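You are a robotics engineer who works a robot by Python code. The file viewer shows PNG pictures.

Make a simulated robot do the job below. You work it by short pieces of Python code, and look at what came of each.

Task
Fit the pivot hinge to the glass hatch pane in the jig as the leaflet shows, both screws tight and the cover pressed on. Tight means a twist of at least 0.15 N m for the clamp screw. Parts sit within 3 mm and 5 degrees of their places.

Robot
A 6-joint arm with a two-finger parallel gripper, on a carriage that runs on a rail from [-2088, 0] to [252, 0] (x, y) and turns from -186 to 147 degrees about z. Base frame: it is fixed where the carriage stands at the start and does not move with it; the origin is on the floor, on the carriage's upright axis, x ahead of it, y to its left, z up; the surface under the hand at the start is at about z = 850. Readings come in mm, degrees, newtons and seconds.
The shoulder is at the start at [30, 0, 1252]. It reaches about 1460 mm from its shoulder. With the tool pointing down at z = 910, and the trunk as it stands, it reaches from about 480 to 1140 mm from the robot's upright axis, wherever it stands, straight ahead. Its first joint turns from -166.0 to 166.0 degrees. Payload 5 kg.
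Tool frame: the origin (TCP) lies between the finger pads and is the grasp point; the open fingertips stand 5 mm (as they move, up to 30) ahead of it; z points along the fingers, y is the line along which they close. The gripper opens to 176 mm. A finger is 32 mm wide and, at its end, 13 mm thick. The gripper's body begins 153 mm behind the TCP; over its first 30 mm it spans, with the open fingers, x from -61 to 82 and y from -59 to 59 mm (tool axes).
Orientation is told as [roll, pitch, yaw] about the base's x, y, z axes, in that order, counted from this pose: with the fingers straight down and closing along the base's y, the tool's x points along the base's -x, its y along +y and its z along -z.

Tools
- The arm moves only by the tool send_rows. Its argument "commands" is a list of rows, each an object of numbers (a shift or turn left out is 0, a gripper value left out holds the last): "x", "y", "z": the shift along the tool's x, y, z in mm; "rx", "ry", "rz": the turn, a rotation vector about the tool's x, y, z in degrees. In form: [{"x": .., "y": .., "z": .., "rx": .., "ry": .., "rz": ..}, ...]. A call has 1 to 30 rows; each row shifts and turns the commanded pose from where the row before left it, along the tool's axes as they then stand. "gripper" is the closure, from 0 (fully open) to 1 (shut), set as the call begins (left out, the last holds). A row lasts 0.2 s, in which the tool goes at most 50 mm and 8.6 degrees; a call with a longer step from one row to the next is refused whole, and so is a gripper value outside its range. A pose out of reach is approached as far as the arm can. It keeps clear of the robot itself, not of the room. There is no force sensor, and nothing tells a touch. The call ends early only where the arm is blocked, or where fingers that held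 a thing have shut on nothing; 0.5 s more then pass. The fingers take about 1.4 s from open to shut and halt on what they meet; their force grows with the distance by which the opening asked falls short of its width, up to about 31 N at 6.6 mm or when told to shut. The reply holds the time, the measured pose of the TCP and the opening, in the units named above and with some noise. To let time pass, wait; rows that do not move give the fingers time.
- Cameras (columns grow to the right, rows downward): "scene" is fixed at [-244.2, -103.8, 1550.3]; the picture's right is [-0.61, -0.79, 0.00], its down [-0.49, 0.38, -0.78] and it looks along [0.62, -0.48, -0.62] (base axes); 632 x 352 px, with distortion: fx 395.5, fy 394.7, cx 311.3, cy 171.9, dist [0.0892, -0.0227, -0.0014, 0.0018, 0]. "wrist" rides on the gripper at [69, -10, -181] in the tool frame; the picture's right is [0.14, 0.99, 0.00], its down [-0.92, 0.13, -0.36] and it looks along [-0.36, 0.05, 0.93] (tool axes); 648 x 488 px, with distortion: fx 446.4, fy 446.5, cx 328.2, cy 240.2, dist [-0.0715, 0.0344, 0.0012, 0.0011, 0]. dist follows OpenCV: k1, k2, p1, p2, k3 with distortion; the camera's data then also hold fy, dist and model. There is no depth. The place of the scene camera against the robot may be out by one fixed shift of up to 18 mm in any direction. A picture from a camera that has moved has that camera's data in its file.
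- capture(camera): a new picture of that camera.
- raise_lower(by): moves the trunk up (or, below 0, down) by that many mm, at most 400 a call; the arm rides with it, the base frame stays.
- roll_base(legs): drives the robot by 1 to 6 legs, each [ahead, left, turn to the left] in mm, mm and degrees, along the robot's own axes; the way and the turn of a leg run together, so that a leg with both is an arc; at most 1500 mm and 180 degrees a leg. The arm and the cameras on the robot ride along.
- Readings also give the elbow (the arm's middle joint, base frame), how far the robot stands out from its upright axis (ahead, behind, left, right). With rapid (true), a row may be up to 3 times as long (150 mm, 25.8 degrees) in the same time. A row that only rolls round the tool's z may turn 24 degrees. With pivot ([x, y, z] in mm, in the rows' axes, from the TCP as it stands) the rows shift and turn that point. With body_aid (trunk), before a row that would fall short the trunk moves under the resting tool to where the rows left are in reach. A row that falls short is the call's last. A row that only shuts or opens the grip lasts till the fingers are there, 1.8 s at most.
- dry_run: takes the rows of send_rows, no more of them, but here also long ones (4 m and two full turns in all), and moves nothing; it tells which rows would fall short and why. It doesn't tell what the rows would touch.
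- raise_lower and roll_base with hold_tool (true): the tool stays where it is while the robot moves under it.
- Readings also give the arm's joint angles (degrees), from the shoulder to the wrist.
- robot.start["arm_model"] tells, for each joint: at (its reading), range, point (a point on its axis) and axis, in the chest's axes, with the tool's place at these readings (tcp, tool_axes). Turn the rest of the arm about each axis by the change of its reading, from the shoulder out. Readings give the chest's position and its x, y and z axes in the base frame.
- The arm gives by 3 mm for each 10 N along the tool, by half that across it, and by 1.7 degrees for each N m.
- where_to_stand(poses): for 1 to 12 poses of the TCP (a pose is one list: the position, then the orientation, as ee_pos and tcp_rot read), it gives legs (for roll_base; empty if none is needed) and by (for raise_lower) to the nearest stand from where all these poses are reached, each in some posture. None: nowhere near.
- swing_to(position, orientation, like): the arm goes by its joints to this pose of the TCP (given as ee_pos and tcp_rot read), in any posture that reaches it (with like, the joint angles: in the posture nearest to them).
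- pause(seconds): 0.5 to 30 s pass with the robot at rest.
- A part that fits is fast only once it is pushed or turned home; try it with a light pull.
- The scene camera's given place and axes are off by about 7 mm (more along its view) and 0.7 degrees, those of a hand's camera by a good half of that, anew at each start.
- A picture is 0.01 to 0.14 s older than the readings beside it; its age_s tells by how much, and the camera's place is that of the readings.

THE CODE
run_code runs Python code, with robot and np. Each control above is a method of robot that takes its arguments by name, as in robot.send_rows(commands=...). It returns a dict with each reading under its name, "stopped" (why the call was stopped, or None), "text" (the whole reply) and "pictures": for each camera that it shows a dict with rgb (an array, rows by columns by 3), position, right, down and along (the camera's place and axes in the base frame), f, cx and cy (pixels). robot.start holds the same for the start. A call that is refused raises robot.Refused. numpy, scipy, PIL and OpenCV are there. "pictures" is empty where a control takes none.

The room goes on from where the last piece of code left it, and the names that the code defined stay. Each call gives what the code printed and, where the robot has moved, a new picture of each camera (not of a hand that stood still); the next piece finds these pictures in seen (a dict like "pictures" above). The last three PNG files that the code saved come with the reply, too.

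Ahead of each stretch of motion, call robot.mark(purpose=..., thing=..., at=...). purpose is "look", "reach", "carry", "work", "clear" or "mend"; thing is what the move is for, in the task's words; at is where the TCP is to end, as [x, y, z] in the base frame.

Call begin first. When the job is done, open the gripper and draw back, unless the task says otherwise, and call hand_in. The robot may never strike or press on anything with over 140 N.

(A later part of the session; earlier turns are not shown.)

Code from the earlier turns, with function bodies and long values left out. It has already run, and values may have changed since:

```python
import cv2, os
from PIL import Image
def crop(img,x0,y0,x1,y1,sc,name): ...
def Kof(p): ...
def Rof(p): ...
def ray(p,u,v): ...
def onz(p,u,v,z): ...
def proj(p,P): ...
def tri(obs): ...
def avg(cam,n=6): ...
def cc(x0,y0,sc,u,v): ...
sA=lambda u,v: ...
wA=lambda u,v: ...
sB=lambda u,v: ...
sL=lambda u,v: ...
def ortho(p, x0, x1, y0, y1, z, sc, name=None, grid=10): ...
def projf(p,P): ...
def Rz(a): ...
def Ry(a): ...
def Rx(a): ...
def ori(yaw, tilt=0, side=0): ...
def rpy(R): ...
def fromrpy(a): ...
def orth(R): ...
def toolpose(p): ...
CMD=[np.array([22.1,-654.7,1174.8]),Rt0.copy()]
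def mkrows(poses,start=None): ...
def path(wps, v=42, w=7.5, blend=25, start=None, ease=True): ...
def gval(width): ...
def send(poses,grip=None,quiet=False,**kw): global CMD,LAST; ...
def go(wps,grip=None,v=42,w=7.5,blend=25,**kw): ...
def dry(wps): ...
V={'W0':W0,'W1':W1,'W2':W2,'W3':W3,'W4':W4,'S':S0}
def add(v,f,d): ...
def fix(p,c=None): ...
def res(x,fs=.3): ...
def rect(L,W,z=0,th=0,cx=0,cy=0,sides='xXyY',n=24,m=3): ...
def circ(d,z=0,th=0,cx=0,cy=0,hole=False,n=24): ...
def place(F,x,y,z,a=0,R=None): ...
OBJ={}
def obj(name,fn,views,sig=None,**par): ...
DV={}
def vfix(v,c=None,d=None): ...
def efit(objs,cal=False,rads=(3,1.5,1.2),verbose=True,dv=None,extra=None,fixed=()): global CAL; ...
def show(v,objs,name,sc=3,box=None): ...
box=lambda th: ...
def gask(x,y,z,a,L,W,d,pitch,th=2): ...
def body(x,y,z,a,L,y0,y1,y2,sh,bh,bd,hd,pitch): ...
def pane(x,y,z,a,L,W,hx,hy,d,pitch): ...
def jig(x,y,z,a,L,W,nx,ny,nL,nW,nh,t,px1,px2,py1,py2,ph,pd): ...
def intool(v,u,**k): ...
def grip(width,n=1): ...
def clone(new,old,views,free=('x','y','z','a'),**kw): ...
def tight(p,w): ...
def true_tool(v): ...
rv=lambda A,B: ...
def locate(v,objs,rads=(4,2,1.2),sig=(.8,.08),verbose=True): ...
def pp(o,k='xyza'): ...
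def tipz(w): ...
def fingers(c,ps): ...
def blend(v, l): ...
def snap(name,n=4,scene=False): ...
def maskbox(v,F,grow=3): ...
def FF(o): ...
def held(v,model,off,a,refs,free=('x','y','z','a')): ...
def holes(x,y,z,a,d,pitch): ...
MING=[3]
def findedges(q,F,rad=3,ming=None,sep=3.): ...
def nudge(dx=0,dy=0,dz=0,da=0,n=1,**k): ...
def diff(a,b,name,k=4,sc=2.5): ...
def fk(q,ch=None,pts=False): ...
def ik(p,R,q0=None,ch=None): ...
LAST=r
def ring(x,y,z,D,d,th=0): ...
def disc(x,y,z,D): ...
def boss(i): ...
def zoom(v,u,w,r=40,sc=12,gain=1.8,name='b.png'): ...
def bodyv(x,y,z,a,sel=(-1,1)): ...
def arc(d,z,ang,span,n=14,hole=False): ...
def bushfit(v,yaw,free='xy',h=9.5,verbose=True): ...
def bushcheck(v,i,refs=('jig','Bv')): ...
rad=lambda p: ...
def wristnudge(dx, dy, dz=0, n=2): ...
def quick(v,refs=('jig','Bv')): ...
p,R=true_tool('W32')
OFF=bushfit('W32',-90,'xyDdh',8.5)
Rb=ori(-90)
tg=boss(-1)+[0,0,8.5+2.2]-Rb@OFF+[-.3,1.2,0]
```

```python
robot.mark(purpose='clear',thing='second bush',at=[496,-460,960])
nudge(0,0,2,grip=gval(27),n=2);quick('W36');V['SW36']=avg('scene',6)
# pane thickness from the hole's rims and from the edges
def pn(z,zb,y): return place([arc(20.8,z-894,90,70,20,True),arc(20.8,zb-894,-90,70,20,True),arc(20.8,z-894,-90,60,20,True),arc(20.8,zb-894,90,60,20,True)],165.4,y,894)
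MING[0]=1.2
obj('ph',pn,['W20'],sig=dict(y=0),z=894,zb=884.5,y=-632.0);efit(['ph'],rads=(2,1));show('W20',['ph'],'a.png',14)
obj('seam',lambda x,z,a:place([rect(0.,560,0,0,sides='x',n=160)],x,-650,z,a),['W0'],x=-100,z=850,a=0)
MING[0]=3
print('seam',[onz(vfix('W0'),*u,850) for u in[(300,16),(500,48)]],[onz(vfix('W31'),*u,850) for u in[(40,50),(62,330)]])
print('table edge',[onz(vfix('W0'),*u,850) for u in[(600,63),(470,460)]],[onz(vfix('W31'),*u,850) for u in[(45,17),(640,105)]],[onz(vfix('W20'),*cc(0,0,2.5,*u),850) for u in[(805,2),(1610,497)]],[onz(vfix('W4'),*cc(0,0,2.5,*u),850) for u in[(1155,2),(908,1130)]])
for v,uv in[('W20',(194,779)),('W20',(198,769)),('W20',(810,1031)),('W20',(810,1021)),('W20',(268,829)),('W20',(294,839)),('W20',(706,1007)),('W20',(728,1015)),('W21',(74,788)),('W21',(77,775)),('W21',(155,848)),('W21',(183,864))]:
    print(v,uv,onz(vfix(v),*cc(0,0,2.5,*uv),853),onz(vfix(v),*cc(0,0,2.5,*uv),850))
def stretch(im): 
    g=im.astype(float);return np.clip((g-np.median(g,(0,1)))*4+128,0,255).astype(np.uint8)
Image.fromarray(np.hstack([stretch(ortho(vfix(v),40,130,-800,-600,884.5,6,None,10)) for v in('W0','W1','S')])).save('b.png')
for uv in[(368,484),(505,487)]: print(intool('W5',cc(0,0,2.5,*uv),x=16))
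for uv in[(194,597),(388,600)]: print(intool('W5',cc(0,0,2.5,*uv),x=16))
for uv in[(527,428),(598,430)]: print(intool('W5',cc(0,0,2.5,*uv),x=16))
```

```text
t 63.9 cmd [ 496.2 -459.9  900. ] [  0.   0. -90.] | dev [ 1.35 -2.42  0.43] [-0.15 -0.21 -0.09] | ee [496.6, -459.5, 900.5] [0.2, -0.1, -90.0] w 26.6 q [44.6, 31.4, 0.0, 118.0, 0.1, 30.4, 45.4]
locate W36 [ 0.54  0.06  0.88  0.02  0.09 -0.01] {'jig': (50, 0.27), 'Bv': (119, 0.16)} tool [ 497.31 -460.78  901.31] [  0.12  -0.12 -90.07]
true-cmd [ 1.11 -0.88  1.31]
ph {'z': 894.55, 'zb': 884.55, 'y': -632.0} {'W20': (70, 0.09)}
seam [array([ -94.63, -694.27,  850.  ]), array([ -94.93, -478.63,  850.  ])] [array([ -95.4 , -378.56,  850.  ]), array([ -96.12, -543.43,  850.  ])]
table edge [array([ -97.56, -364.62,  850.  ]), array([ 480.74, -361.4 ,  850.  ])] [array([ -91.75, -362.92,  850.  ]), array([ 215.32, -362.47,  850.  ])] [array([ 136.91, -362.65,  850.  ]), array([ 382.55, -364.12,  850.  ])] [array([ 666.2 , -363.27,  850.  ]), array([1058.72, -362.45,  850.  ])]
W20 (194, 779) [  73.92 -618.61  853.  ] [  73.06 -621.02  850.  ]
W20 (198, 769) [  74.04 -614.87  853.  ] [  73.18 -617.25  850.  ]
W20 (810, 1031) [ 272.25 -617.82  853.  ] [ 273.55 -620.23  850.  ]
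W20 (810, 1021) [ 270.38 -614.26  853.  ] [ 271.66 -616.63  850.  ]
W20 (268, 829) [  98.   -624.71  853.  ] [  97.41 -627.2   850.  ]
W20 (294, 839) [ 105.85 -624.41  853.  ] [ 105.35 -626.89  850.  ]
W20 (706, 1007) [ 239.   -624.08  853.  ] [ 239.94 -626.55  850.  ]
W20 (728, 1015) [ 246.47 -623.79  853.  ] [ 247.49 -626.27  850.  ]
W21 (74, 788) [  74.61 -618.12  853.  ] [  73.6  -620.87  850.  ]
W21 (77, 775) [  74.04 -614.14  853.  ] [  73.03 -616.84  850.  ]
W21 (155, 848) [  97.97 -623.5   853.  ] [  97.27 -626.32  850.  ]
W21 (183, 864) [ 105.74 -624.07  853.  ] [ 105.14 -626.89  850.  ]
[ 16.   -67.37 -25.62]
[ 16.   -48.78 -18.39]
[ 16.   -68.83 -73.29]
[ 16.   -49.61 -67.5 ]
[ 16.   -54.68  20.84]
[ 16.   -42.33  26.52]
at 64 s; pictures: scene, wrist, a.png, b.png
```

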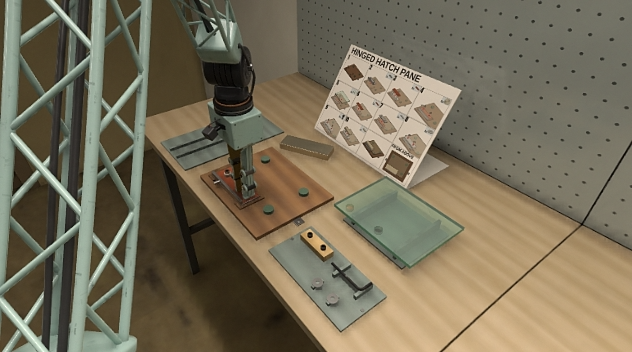

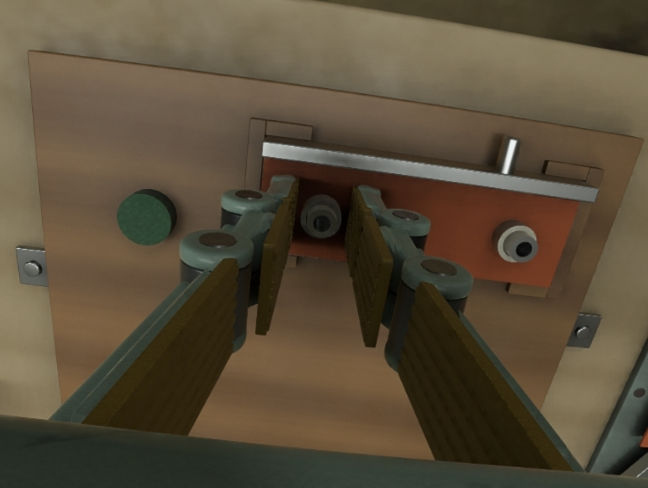

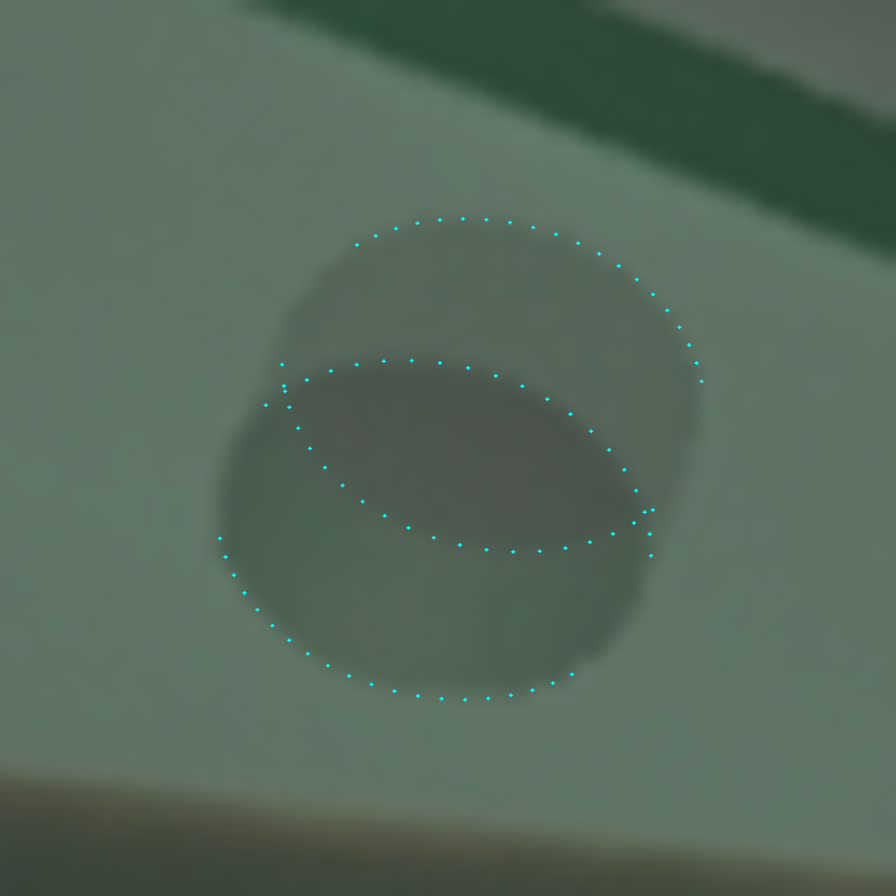

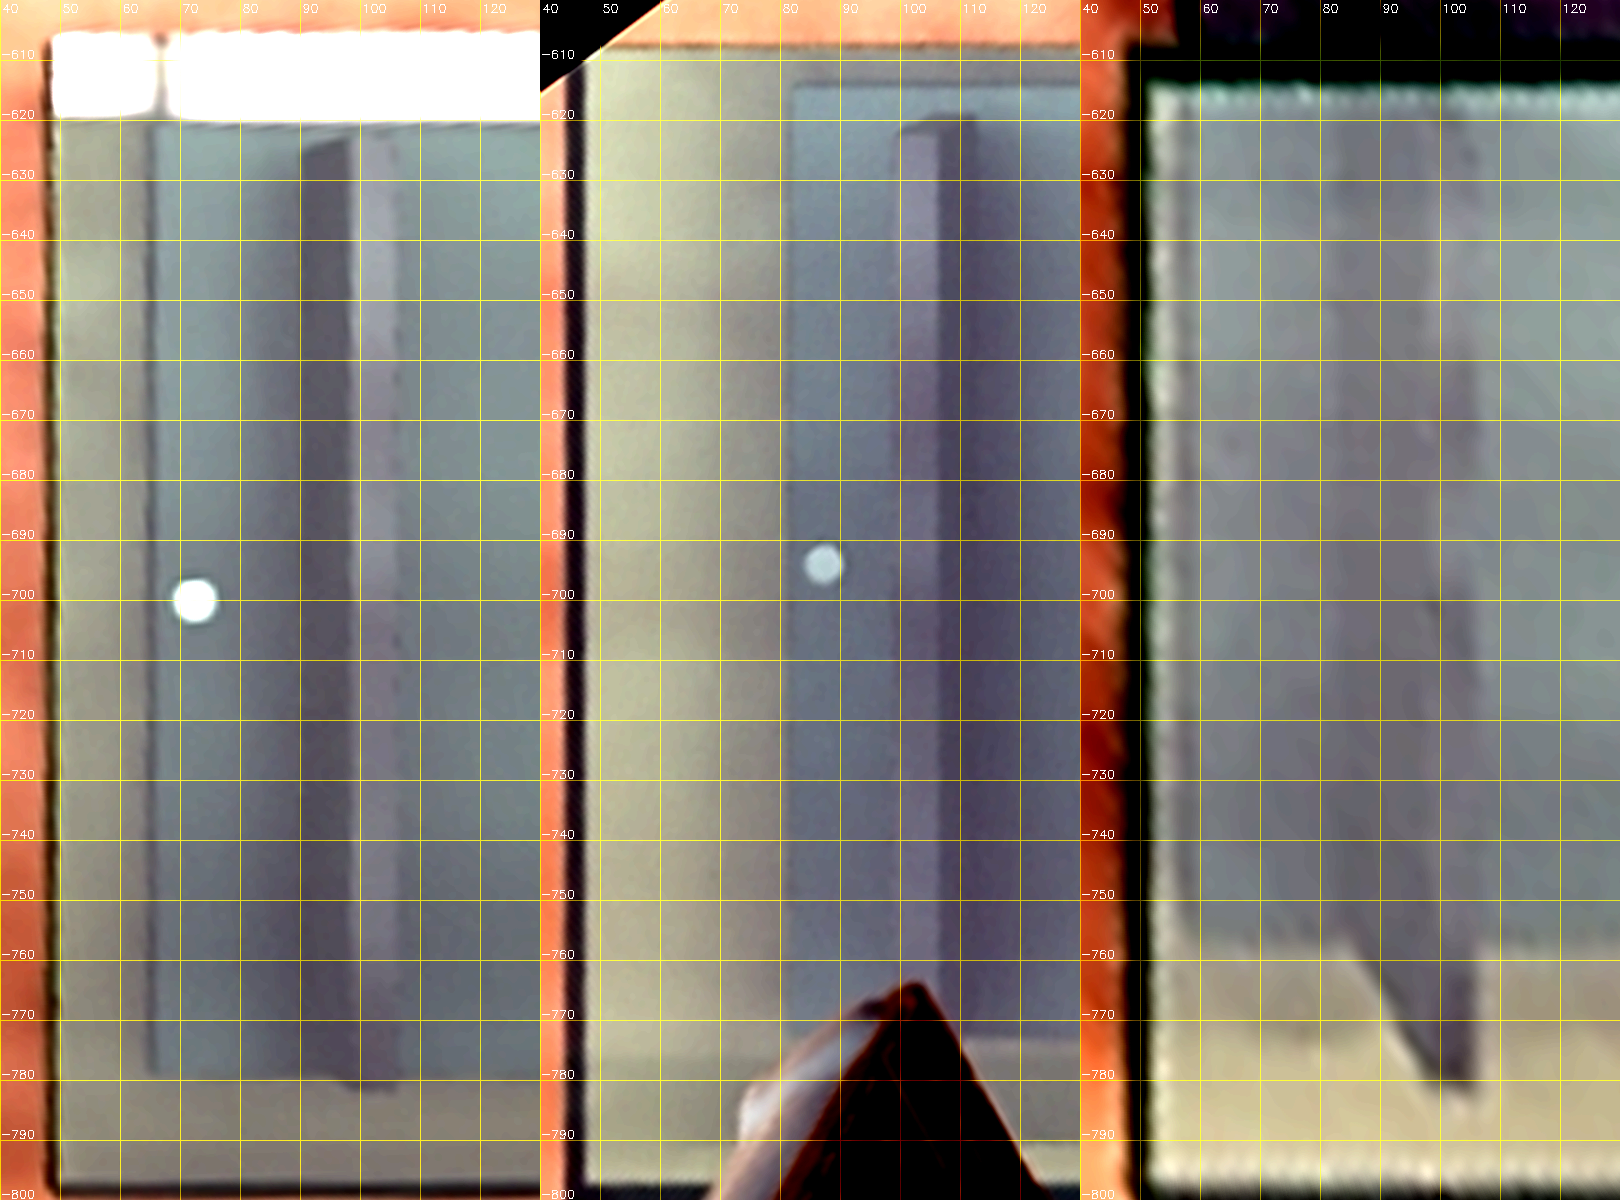

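```python
def side(th,yaw=0,roll=0): return Rz(yaw)@Ry(-(90-th))@ori(-90)@Rz(roll)
wp=[([496,-460,975],None),([-10,-690,990],side(16)),([0,-702,894],side(10))]
rest=[([71,-702,893.3],side(10)),([71,-702,960],side(12)),([405,-531,960],side(12)),([405,-531,915],side(10)),([400,-531,893],side(25)),([340,-531,900],side(38))]
dry(wp+rest)
q=LAST['joint angles']
for p,R in path(wp)[::2]+[(np.array(a,float),b) for a,b in rest]:
    q,e=ik(p,R,q);P=fk(q,pts=True)[2];print(p.round(),q.round(),round(e,2),'wrist',P[5].round(),'elbow',P[3].round())
```

```text
every row is in reach
[ 496. -460.  916.] [ 45.  30.  -0. 118.  -0.  32.  45.] 0.0 wrist [ 496. -460. 1249.] elbow [ 291. -257. 1623.]
[ 483. -466.  974.] [ 47.  25.  -0. 117.   2.  36.  42.] 0.0 wrist [ 472. -466. 1307.] elbow [ 250. -231. 1652.]
[ 411. -499.  978.] [ 58.  22.  -0. 124.  22.  29.  13.] 0.0 wrist [ 339. -499. 1303.] elbow [ 182. -244. 1668.]
[ 337. -532.  980.] [ 72.  22.  -0. 128.  46.  31. -22.] 0.0 wrist [ 206. -532. 1286.] elbow [ 120. -270. 1670.]
[ 264. -566.  982.] [ 85.  25.  -0. 128.  59.  41. -46.] 0.0 wrist [  78. -566. 1258.] elbow [  56. -311. 1656.]
[ 190. -599.  984.] [ 97.  30.  -0. 125.  61.  53. -58.] 0.0 wrist [ -44. -599. 1221.] elbow [ -14. -358. 1626.]
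[ 117. -632.  986.] [107.  36.   0. 119.  60.  66. -63.] 0.0 wrist [-157. -632. 1175.] elbow [ -89. -402. 1582.]
[  43. -666.  988.] [114.  43.  -0. 110.  59.  78. -66.] 0.0 wrist [-261. -666. 1123.] elbow [-162. -438. 1525.]
[  -8. -693.  968.] [117.  51.  -0. 103.  59.  88. -67.] 0.0 wrist [-330. -693. 1052.] elbow [-216. -474. 1456.]
[  -1. -700.  906.] [117.  58.  -0. 101.  61.  89. -71.] 0.0 wrist [-328. -700.  969.] elbow [-231. -511. 1391.]
[  71. -702.  893.] [112.  58.  -0. 104.  66.  87. -74.] 0.0 wrist [-257. -702.  951.] elbow [-188. -533. 1387.]
[  71. -702.  960.] [112.  52.  -0. 106.  65.  87. -70.] 0.0 wrist [-255. -702. 1029.] elbow [-173. -500. 1448.]
[ 405. -531.  960.] [ 85.  46.   0. 135.  96.  78. -91.] 0.0 wrist [  79. -531. 1029.] elbow [  76. -498. 1501.]
[ 405. -531.  915.] [ 85.  52.   0. 134.  96.  81. -97.] 0.0 wrist [  77. -531.  973.] elbow [  78. -539. 1445.]
[ 400. -531.  893.] [ 83.  46.  -0. 135.  98.  65. -91.] 0.0 wrist [  98. -531. 1034.] elbow [  93. -493. 1505.]
[ 340. -531.  900.] [ 85.  38.   0. 135.  90.  52. -82.] 0.0 wrist [  78. -531. 1105.] elbow [  69. -434. 1568.]
at 64 s; pictures: scene, wrist
```

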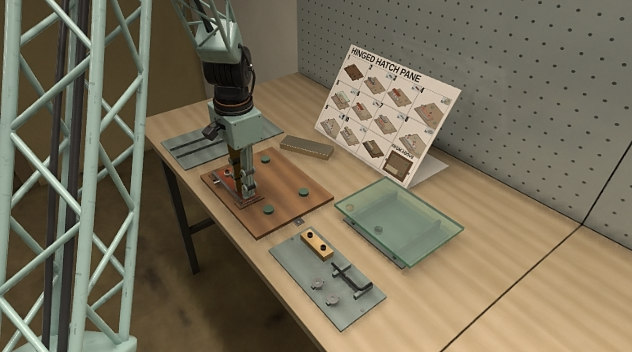

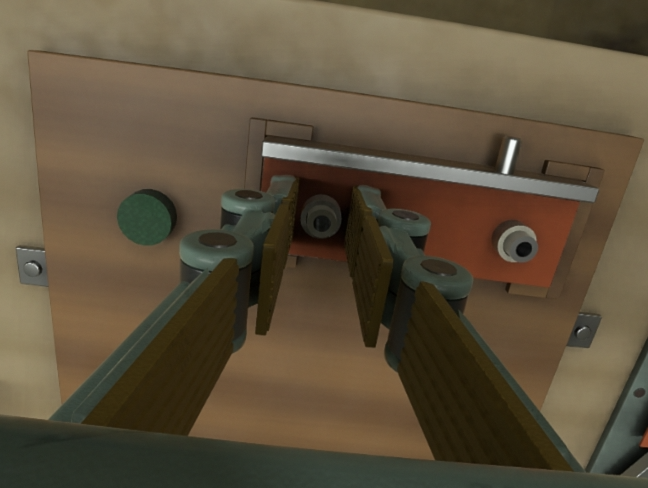

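```python
for v in('W35','W36'):
    DV.pop(v);locate(v,['jig'],sig=(.5,.06))
    m=V[v].pop('mask');MING[0]=1.2
    obj('bh',lambda x,y,z,a:bodyv(x,y,z,a),[v],**dict(zip('xyza',pp('B'))));efit(['bh'],rads=(2,1))
    for i,an in((-1,90),(1,150)):
        c=boss(i);obj('t',lambda x,y,z:place([arc(20,0,an+90,35),arc(20,0,an-90,35),arc(20,-9.3,an,50)],x,y,z),[v],sig=dict(z=0),x=c[0]-.5,y=c[1],z=879.7+pp('bh')[2]-pp('B')[2]);efit(['t'],rads=(1.5,1))
    V[v]['mask']=m;MING[0]=3
ortho(vfix('S'),-600,300,-1000,-350,850,1.5,'a.png',100);
```

```text
locate W35 [-0.17 -0.01  0.45 -0.01  0.01  0.01] {'jig': (54, 0.06)} tool [ 496.49 -461.31  900.5 ] [  0.23  -0.17 -90.06]
bh {'x': 546.69, 'y': -461.27, 'z': 868.31, 'a': 0.1} {'W35': (168, 0.17)}
t {'x': 496.77, 'y': -461.6, 'z': 880.13} {'W35': (41, 0.28)}
t {'x': 596.13, 'y': -461.27, 'z': 880.13} {'W35': (42, 0.1)}
locate W36 [-0.19  0.04  0.46 -0.02  0.    0.01] {'jig': (49, 0.08)} tool [ 496.9  -460.93  900.95] [  0.21  -0.16 -90.05]
bh {'x': 546.73, 'y': -461.28, 'z': 868.3, 'a': 0.1} {'W36': (166, 0.19)}
t {'x': 496.5, 'y': -461.58, 'z': 880.13} {'W36': (42, 0.12)}
t {'x': 596.1, 'y': -461.26, 'z': 880.13} {'W36': (42, 0.07)}
at 64 s; pictures: a.png
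```

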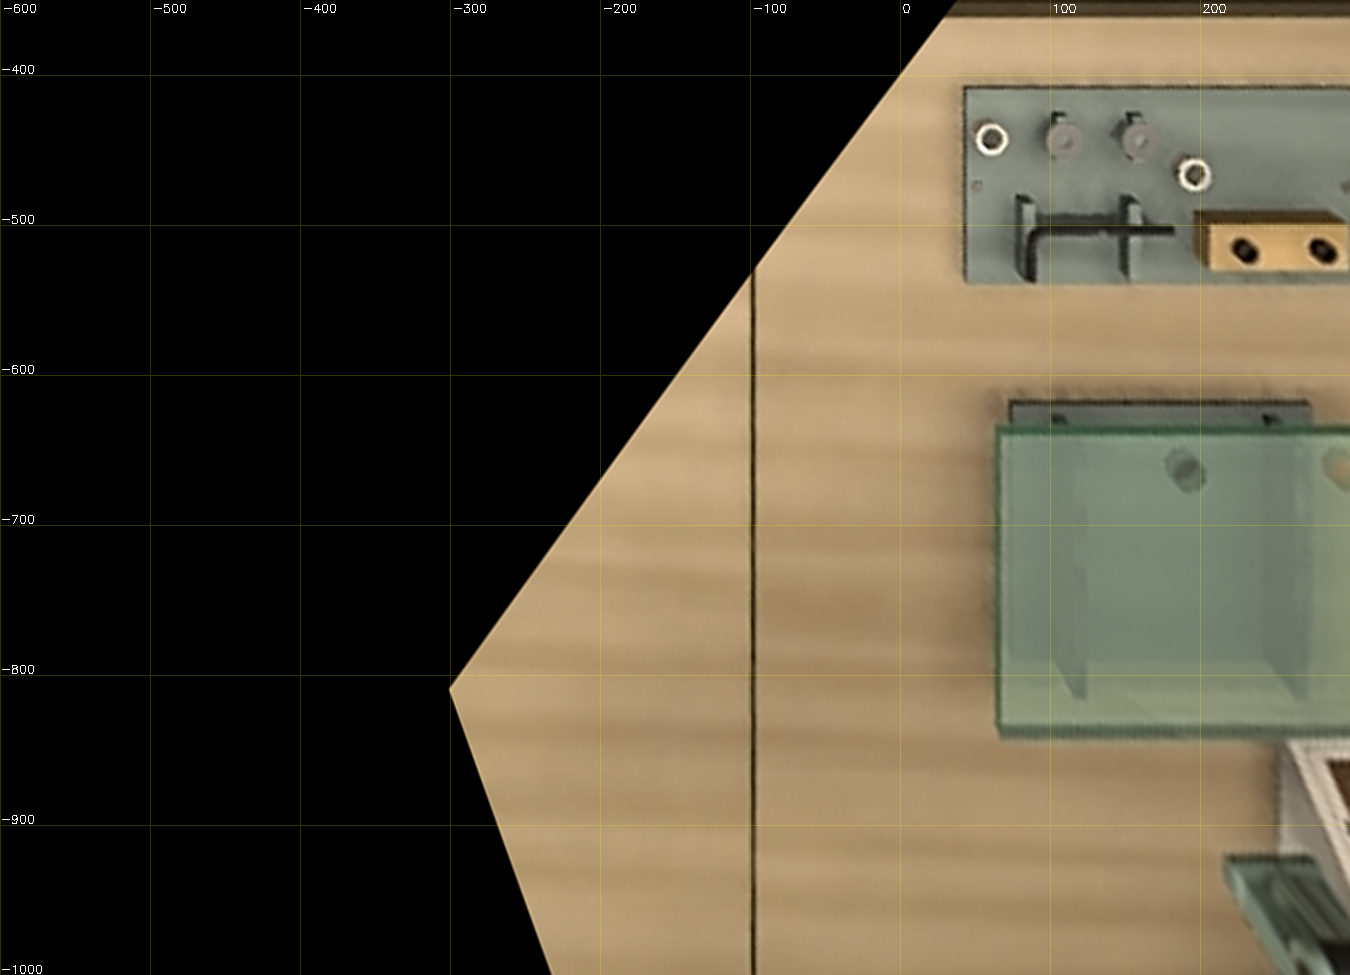

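```python
OBJ['B']['par'].update(x=546.72,y=-461.28,a=0.1,z=868.1);obj('Bv',lambda x,y,z,a:bodyv(x,y,z,a),[],**dict(zip('xyza',pp('B'))))
robot.mark(purpose='reach',thing='glass hatch pane',at=[71,-702,893])
r=go([([496,-460,970],None),([0,-695,965],side(24)),([6,-702,896],side(14))],blend=25)
snap('W37',scene=True)
crop(V['W37']['rgb'],0,0,648,488,2.5,'a.png');crop(V['SW37']['rgb'],380,160,632,352,6,'b.png')
```

```text
t 68.2 cmd [   6. -702.  896.] [ 76.   0. -90.] | dev [-0.51 -0.77  0.97] [-0.19 -0.18 -0.17] | ee [6.4, -702.3, 896.0] [76.2, -0.3, -90.1] w 26.6 q [116.4, 57.3, 0.0, 101.5, 60.9, 86.1, -71.2]
at 68 s; pictures: scene, wrist, a.png, b.png
```

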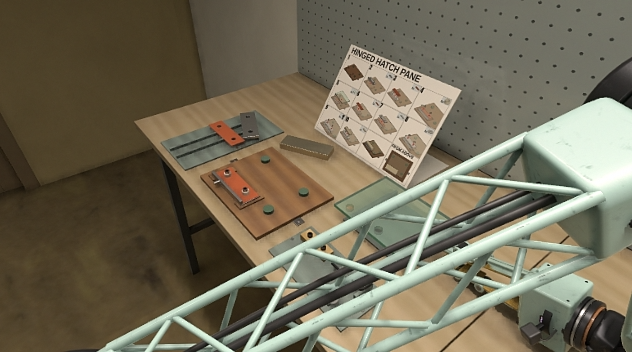

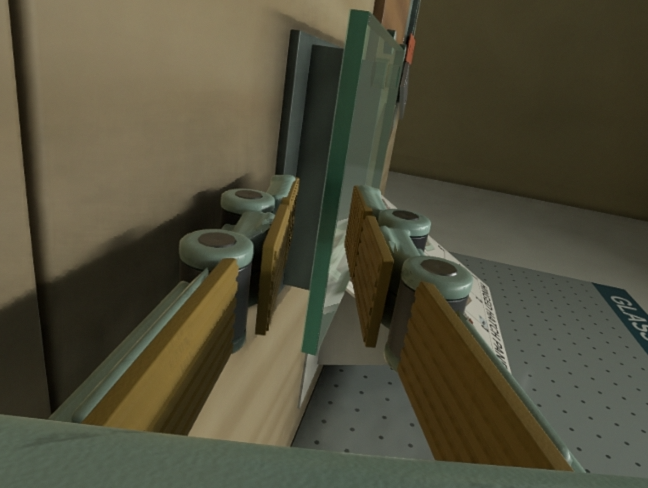

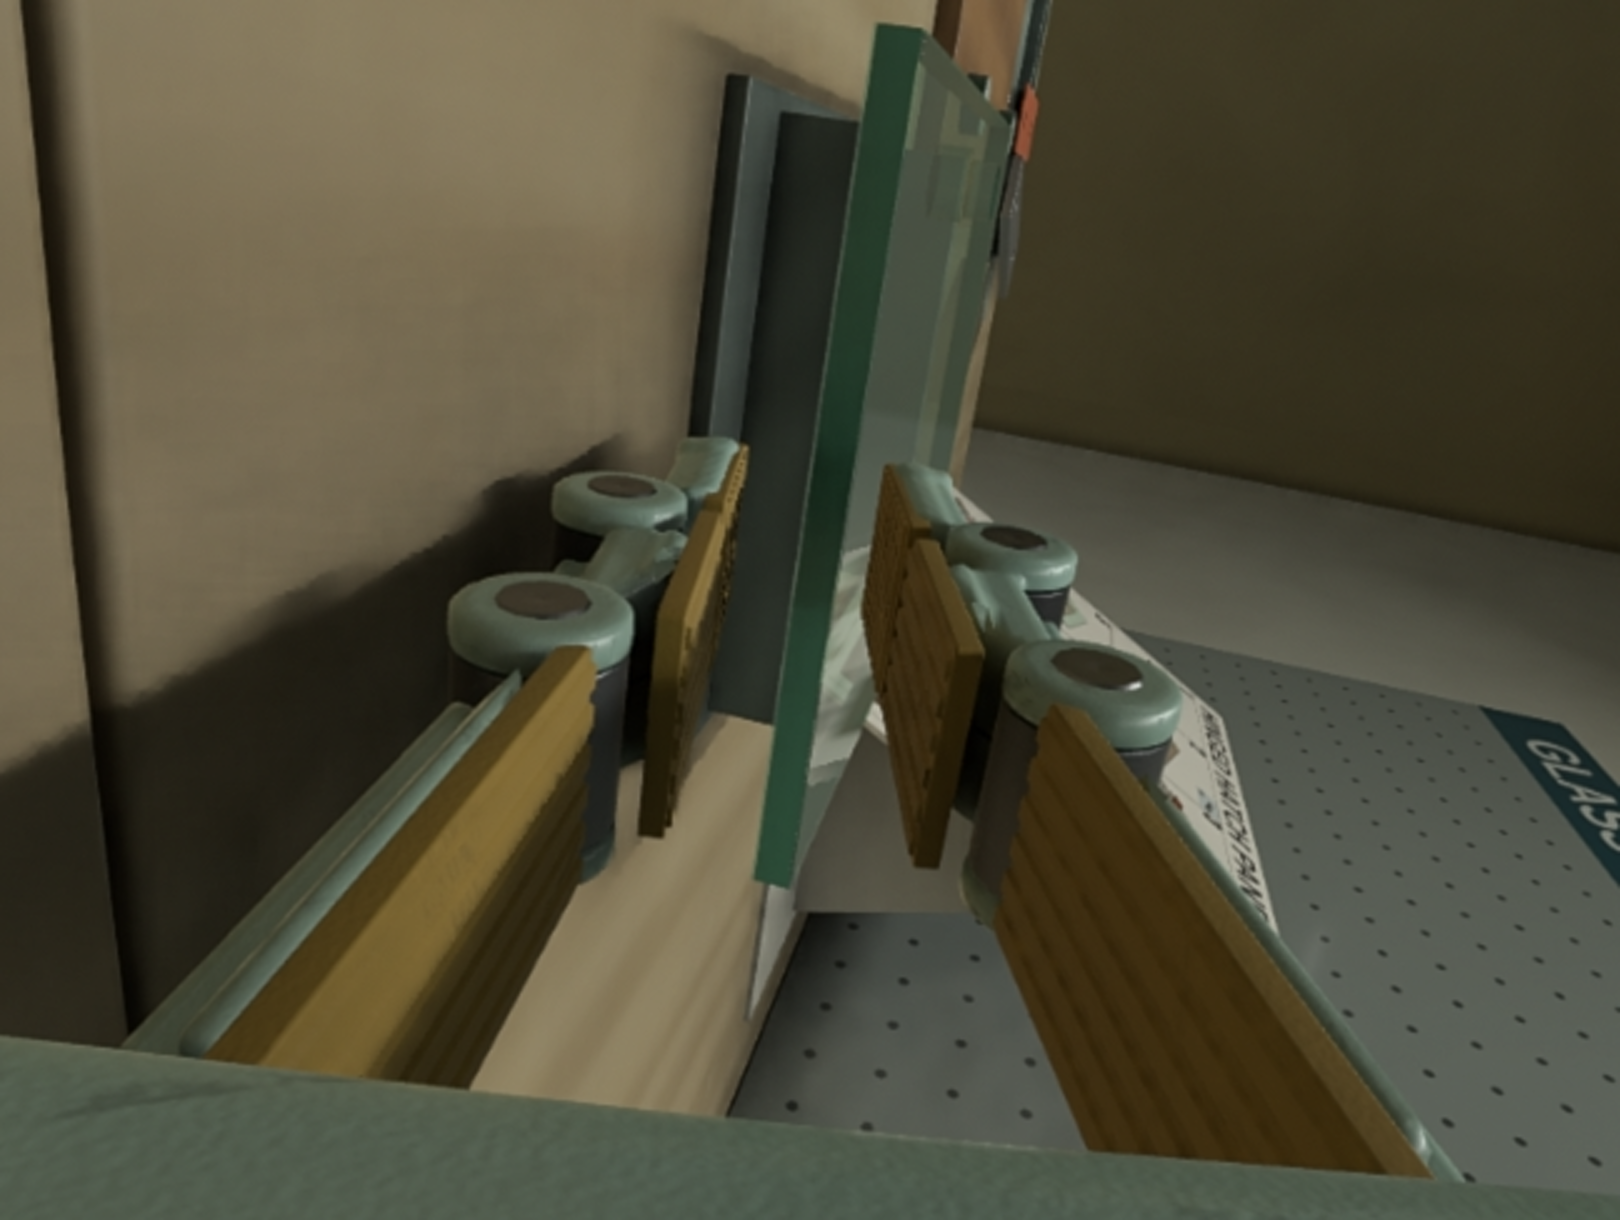

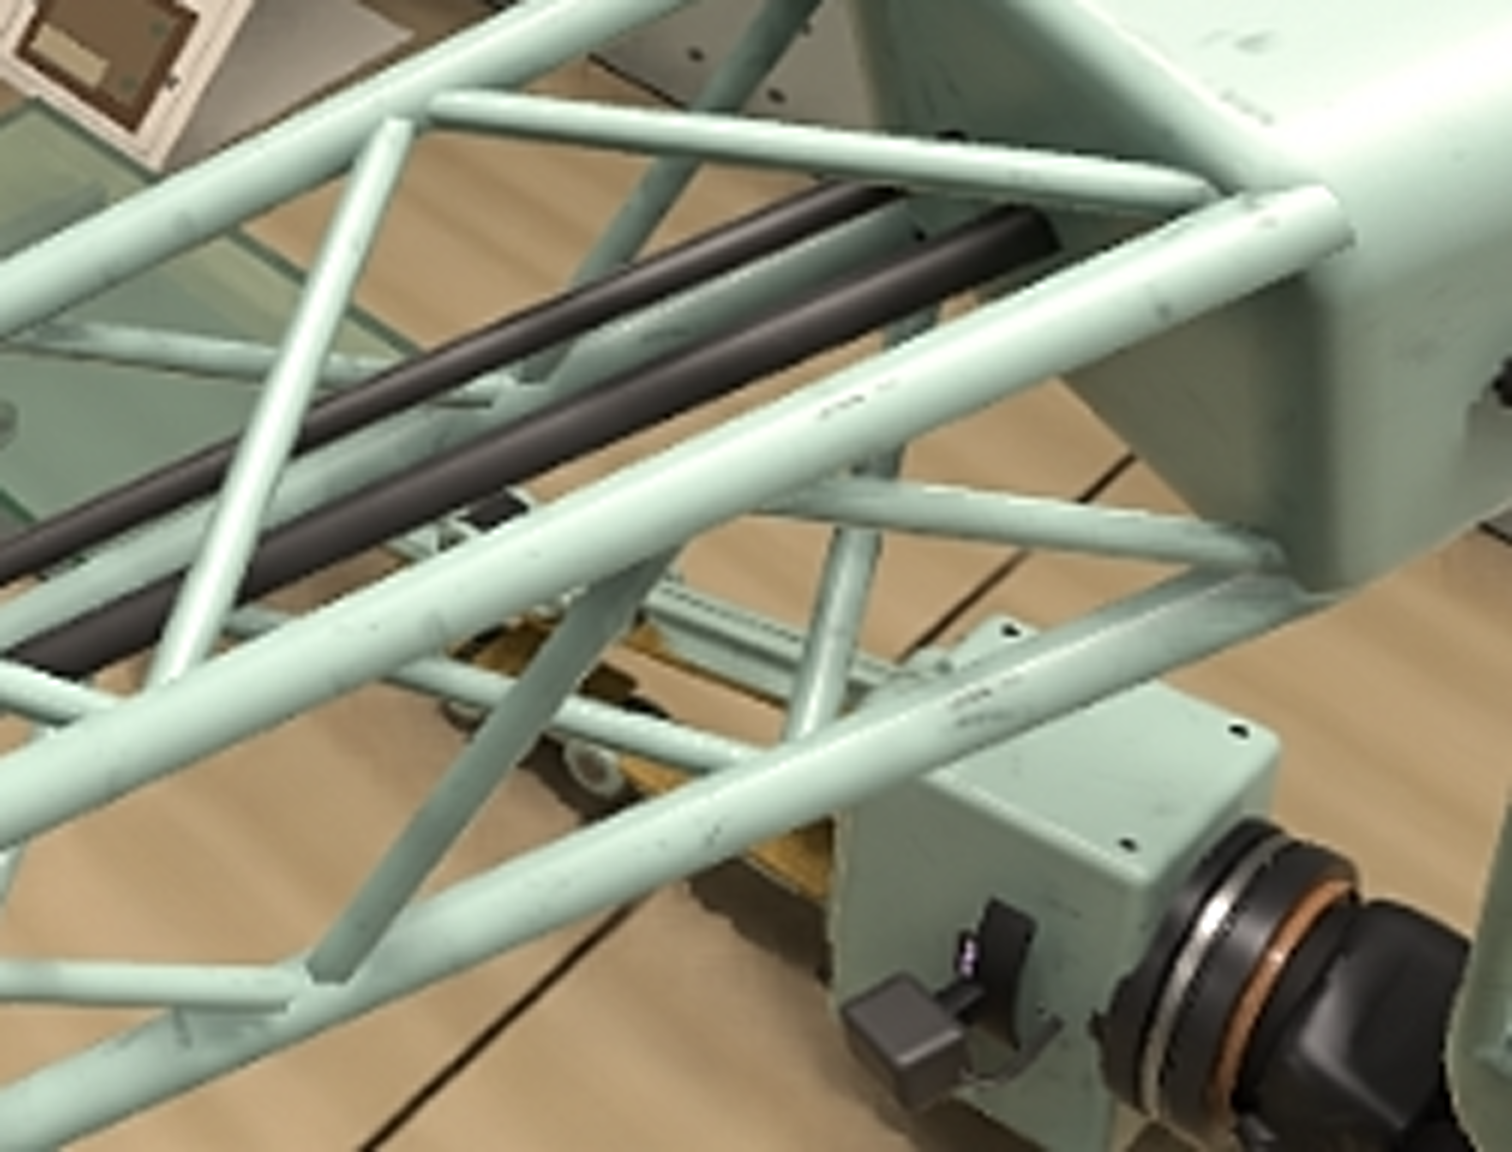

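```python
def seg(a,b,n=20,m=1.5):
    a=np.array(a,float);b=np.array(b,float);L=np.linalg.norm(b-a);t=(b-a)/L;s=np.linspace(m,L-m,n)
    return np.c_[a+s[:,None]*t,np.zeros((n,4)),np.tile(t,(n,1))]
def xf(F,p,R):
    F=np.vstack(F);return np.c_[F[:,:3]@R.T+p,F[:,3:6]@R.T,F[:,6],F[:,7:10]@R.T]
def PR(a,b,c): return Rz(a)@Ry(b)@Rx(c)
def panew(x,y,z,a,b,c,t,W,far=True):
    # origin: middle of the gripped edge face
    h=t/2;w=W/2
    F=[seg([0,-w,h],[0,w,h],40),seg([0,-w,-h],[0,w,-h],40),seg([0,w,-h],[0,w,h],10),seg([0,-w,-h],[0,-w,h],10)]
    if far: F+=[seg([0,w,h],[250,w,h],20),seg([250,w,h],[250,-w,h],30),seg([0,-w,h],[250,-w,h],20)]
    return xf(F,[x,y,z],PR(a,b,c))
obj('P',panew,['W37'],sig=dict(W=0),x=47.5,y=-702.1,z=889.4,a=.08,b=0,c=0,t=10,W=190);efit(['P'],rads=(4,2,1.2))
obj('rack',lambda x,y,z:xf([seg([-100,85,0],[-100,-85,0],30),seg([-100,85,4],[-100,-85,4],30),seg([-100,85,4],[0,85,4],20),seg([-74,80,4],[-74,-80,4],30),seg([-74,80,4],[-74,80,24],10),seg([-74,-80,4],[-74,-80,24],10)],[x,y,z],np.eye(3)),['W37'],x=172.5,y=-702,z=850.4);efit(['rack'],rads=(4,2,1.2))
print(true_tool('W37')[0])
show('W37',['P','rack'],'a.png',3.5)
```

```text
P {'x': 48.56, 'y': -701.7, 'z': 890.14, 'a': 0.01, 'b': -0.01, 'c': -0.22, 't': 9.47, 'W': 190.0} {'W37': (142, 0.25)}
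rack {'x': 174.48, 'y': -701.86, 'z': 849.37} {'W37': (65, 0.11)}
[   5.95 -702.53  896.49]
at 68 s; pictures: a.png
```

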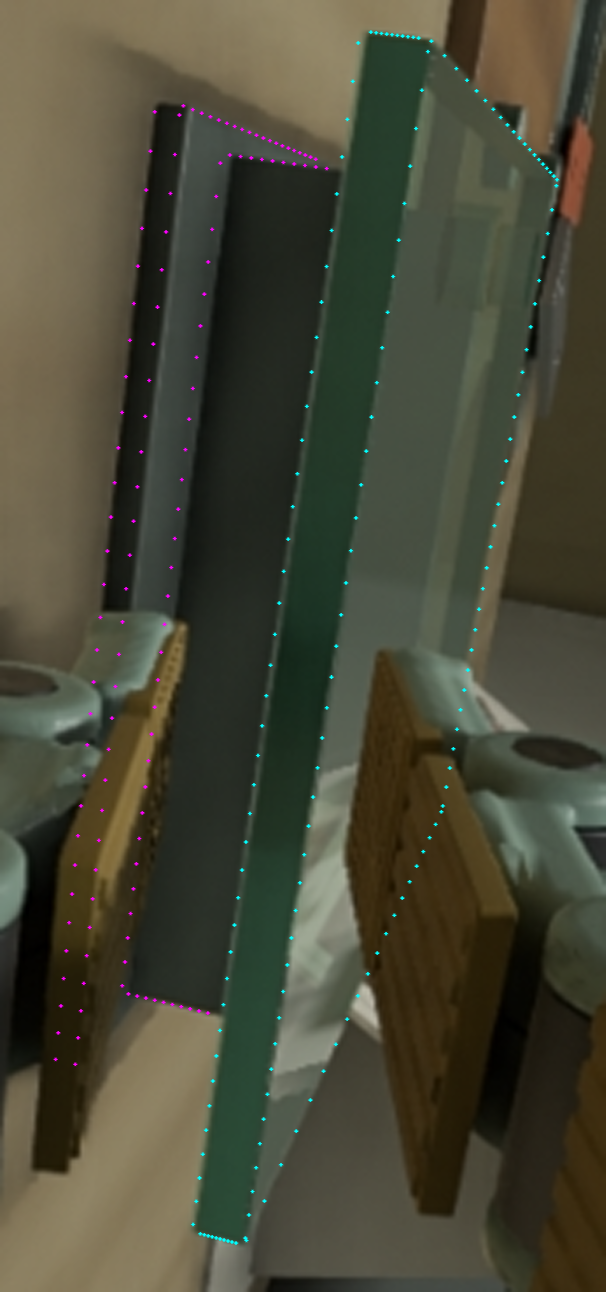

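```python
obj('P',panew,['W37'],sig=dict(W=0),x=48,y=-702,z=890,a=0,b=0,c=0,t=8.6,W=190);efit(['P'],rads=(1.2,1))
r=go([([71,-701.6,892.8],side(10))],v=16)
snap('W38',scene=True)
obj('P',panew,['W38'],sig=dict(W=0),x=48,y=-702,z=890,a=0,b=0,c=0,t=8.6,W=190);efit(['P'],rads=(3,1.2,1))
print(true_tool('W38')[0])
show('W38',['P'],'a.png',2.5,(0,0,648,488))
```

```text
P {'x': 48.58, 'y': -701.7, 'z': 889.96, 'a': -0.0, 'b': 0.03, 'c': 0.01, 't': 9.39, 'W': 190.0} {'W37': (120, 0.12)}
t 70.1 cmd [  71.  -701.6  892.8] [ 80.   0. -90.] | dev [-1.5  -1.91  0.81] [ 0.03 -0.25 -0.03] | ee [69.1, -701.9, 894.6] [80.2, 0.0, -90.0] w 26.6 q [112.3, 58.4, 0.0, 104.4, 66.0, 87.0, -74.2]
P {'x': 46.8, 'y': -701.0, 'z': 890.98, 'a': -0.45, 'b': -0.04, 'c': -0.06, 't': 9.3, 'W': 190.0} {'W38': (104, 0.12)}
[  69.3  -702.7   894.11]
at 70 s; pictures: scene, wrist, a.png
```

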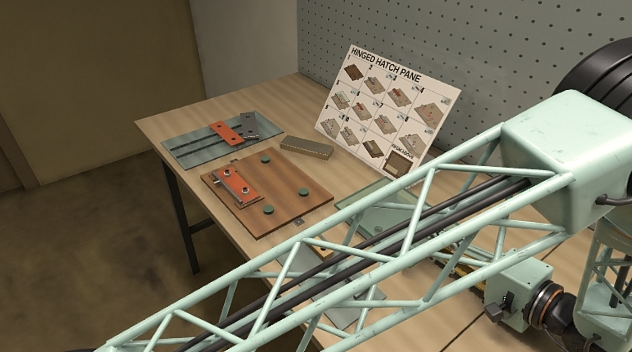

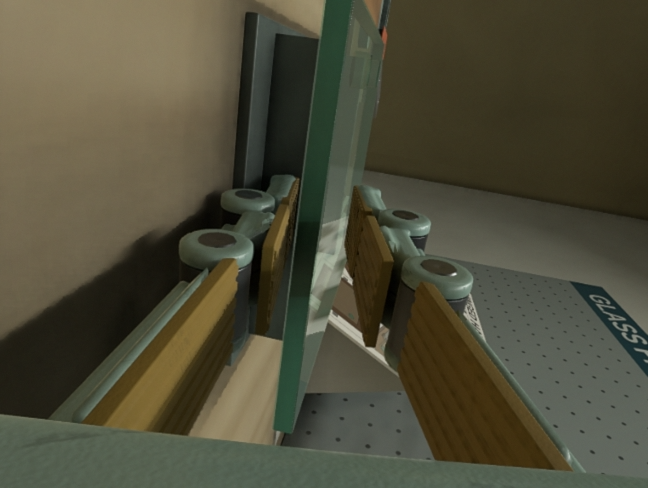

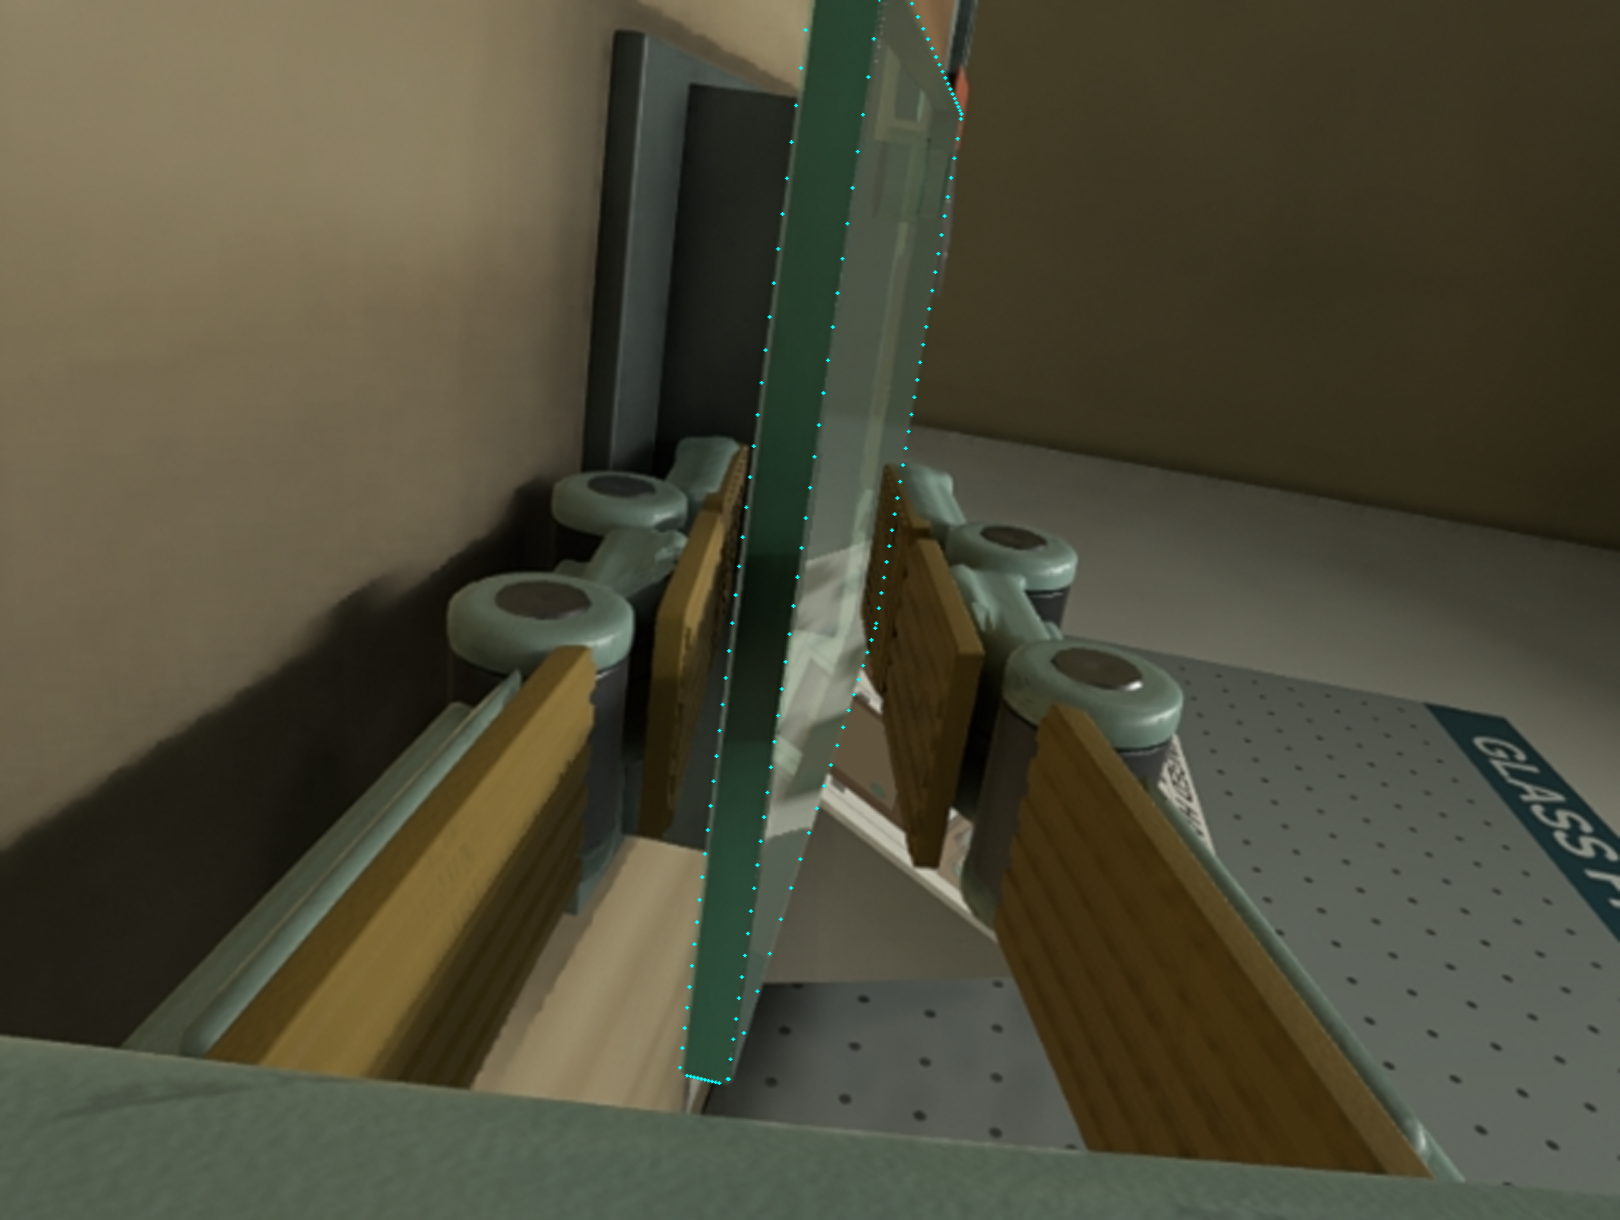

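```python
nudge(1.2,0,-.5,grip=1.0,n=3)
snap('W39')
robot.mark(purpose='carry',thing='glass hatch pane',at=[405,-531,917])
r=go([([75,-701.6,942],None)],v=7)
snap('W40',scene=True)
Image.fromarray(np.hstack([cv2.resize(V[v]['rgb'][:,170:480],None,fx=2.5,fy=2.5,interpolation=cv2.INTER_CUBIC) for v in('W39','W40')])).save('a.png')
```

```text
t 71.2 cmd [  72.2 -701.6  892.3] [ 80.   0. -90.] | dev [-1.95  0.01  0.73] [ 0.06 -1.93 -0.19] | ee [70.9, -702.8, 893.3] [81.9, -0.1, -90.1] w 15.6 q [112.4, 59.3, 0.0, 104.2, 66.4, 88.4, -74.7]
t 74.0 cmd [  75.  -701.6  942. ] [ 80.   0. -90.] | dev [ 1.09 -2.7   0.64] [-0.1   0.33 -0.27] | ee [74.5, -701.6, 940.1] [79.7, -0.1, -90.2] w 9.9 q [112.0, 54.2, 0.0, 105.9, 66.1, 87.4, -71.6]
at 74 s; pictures: scene, wrist, a.png
```

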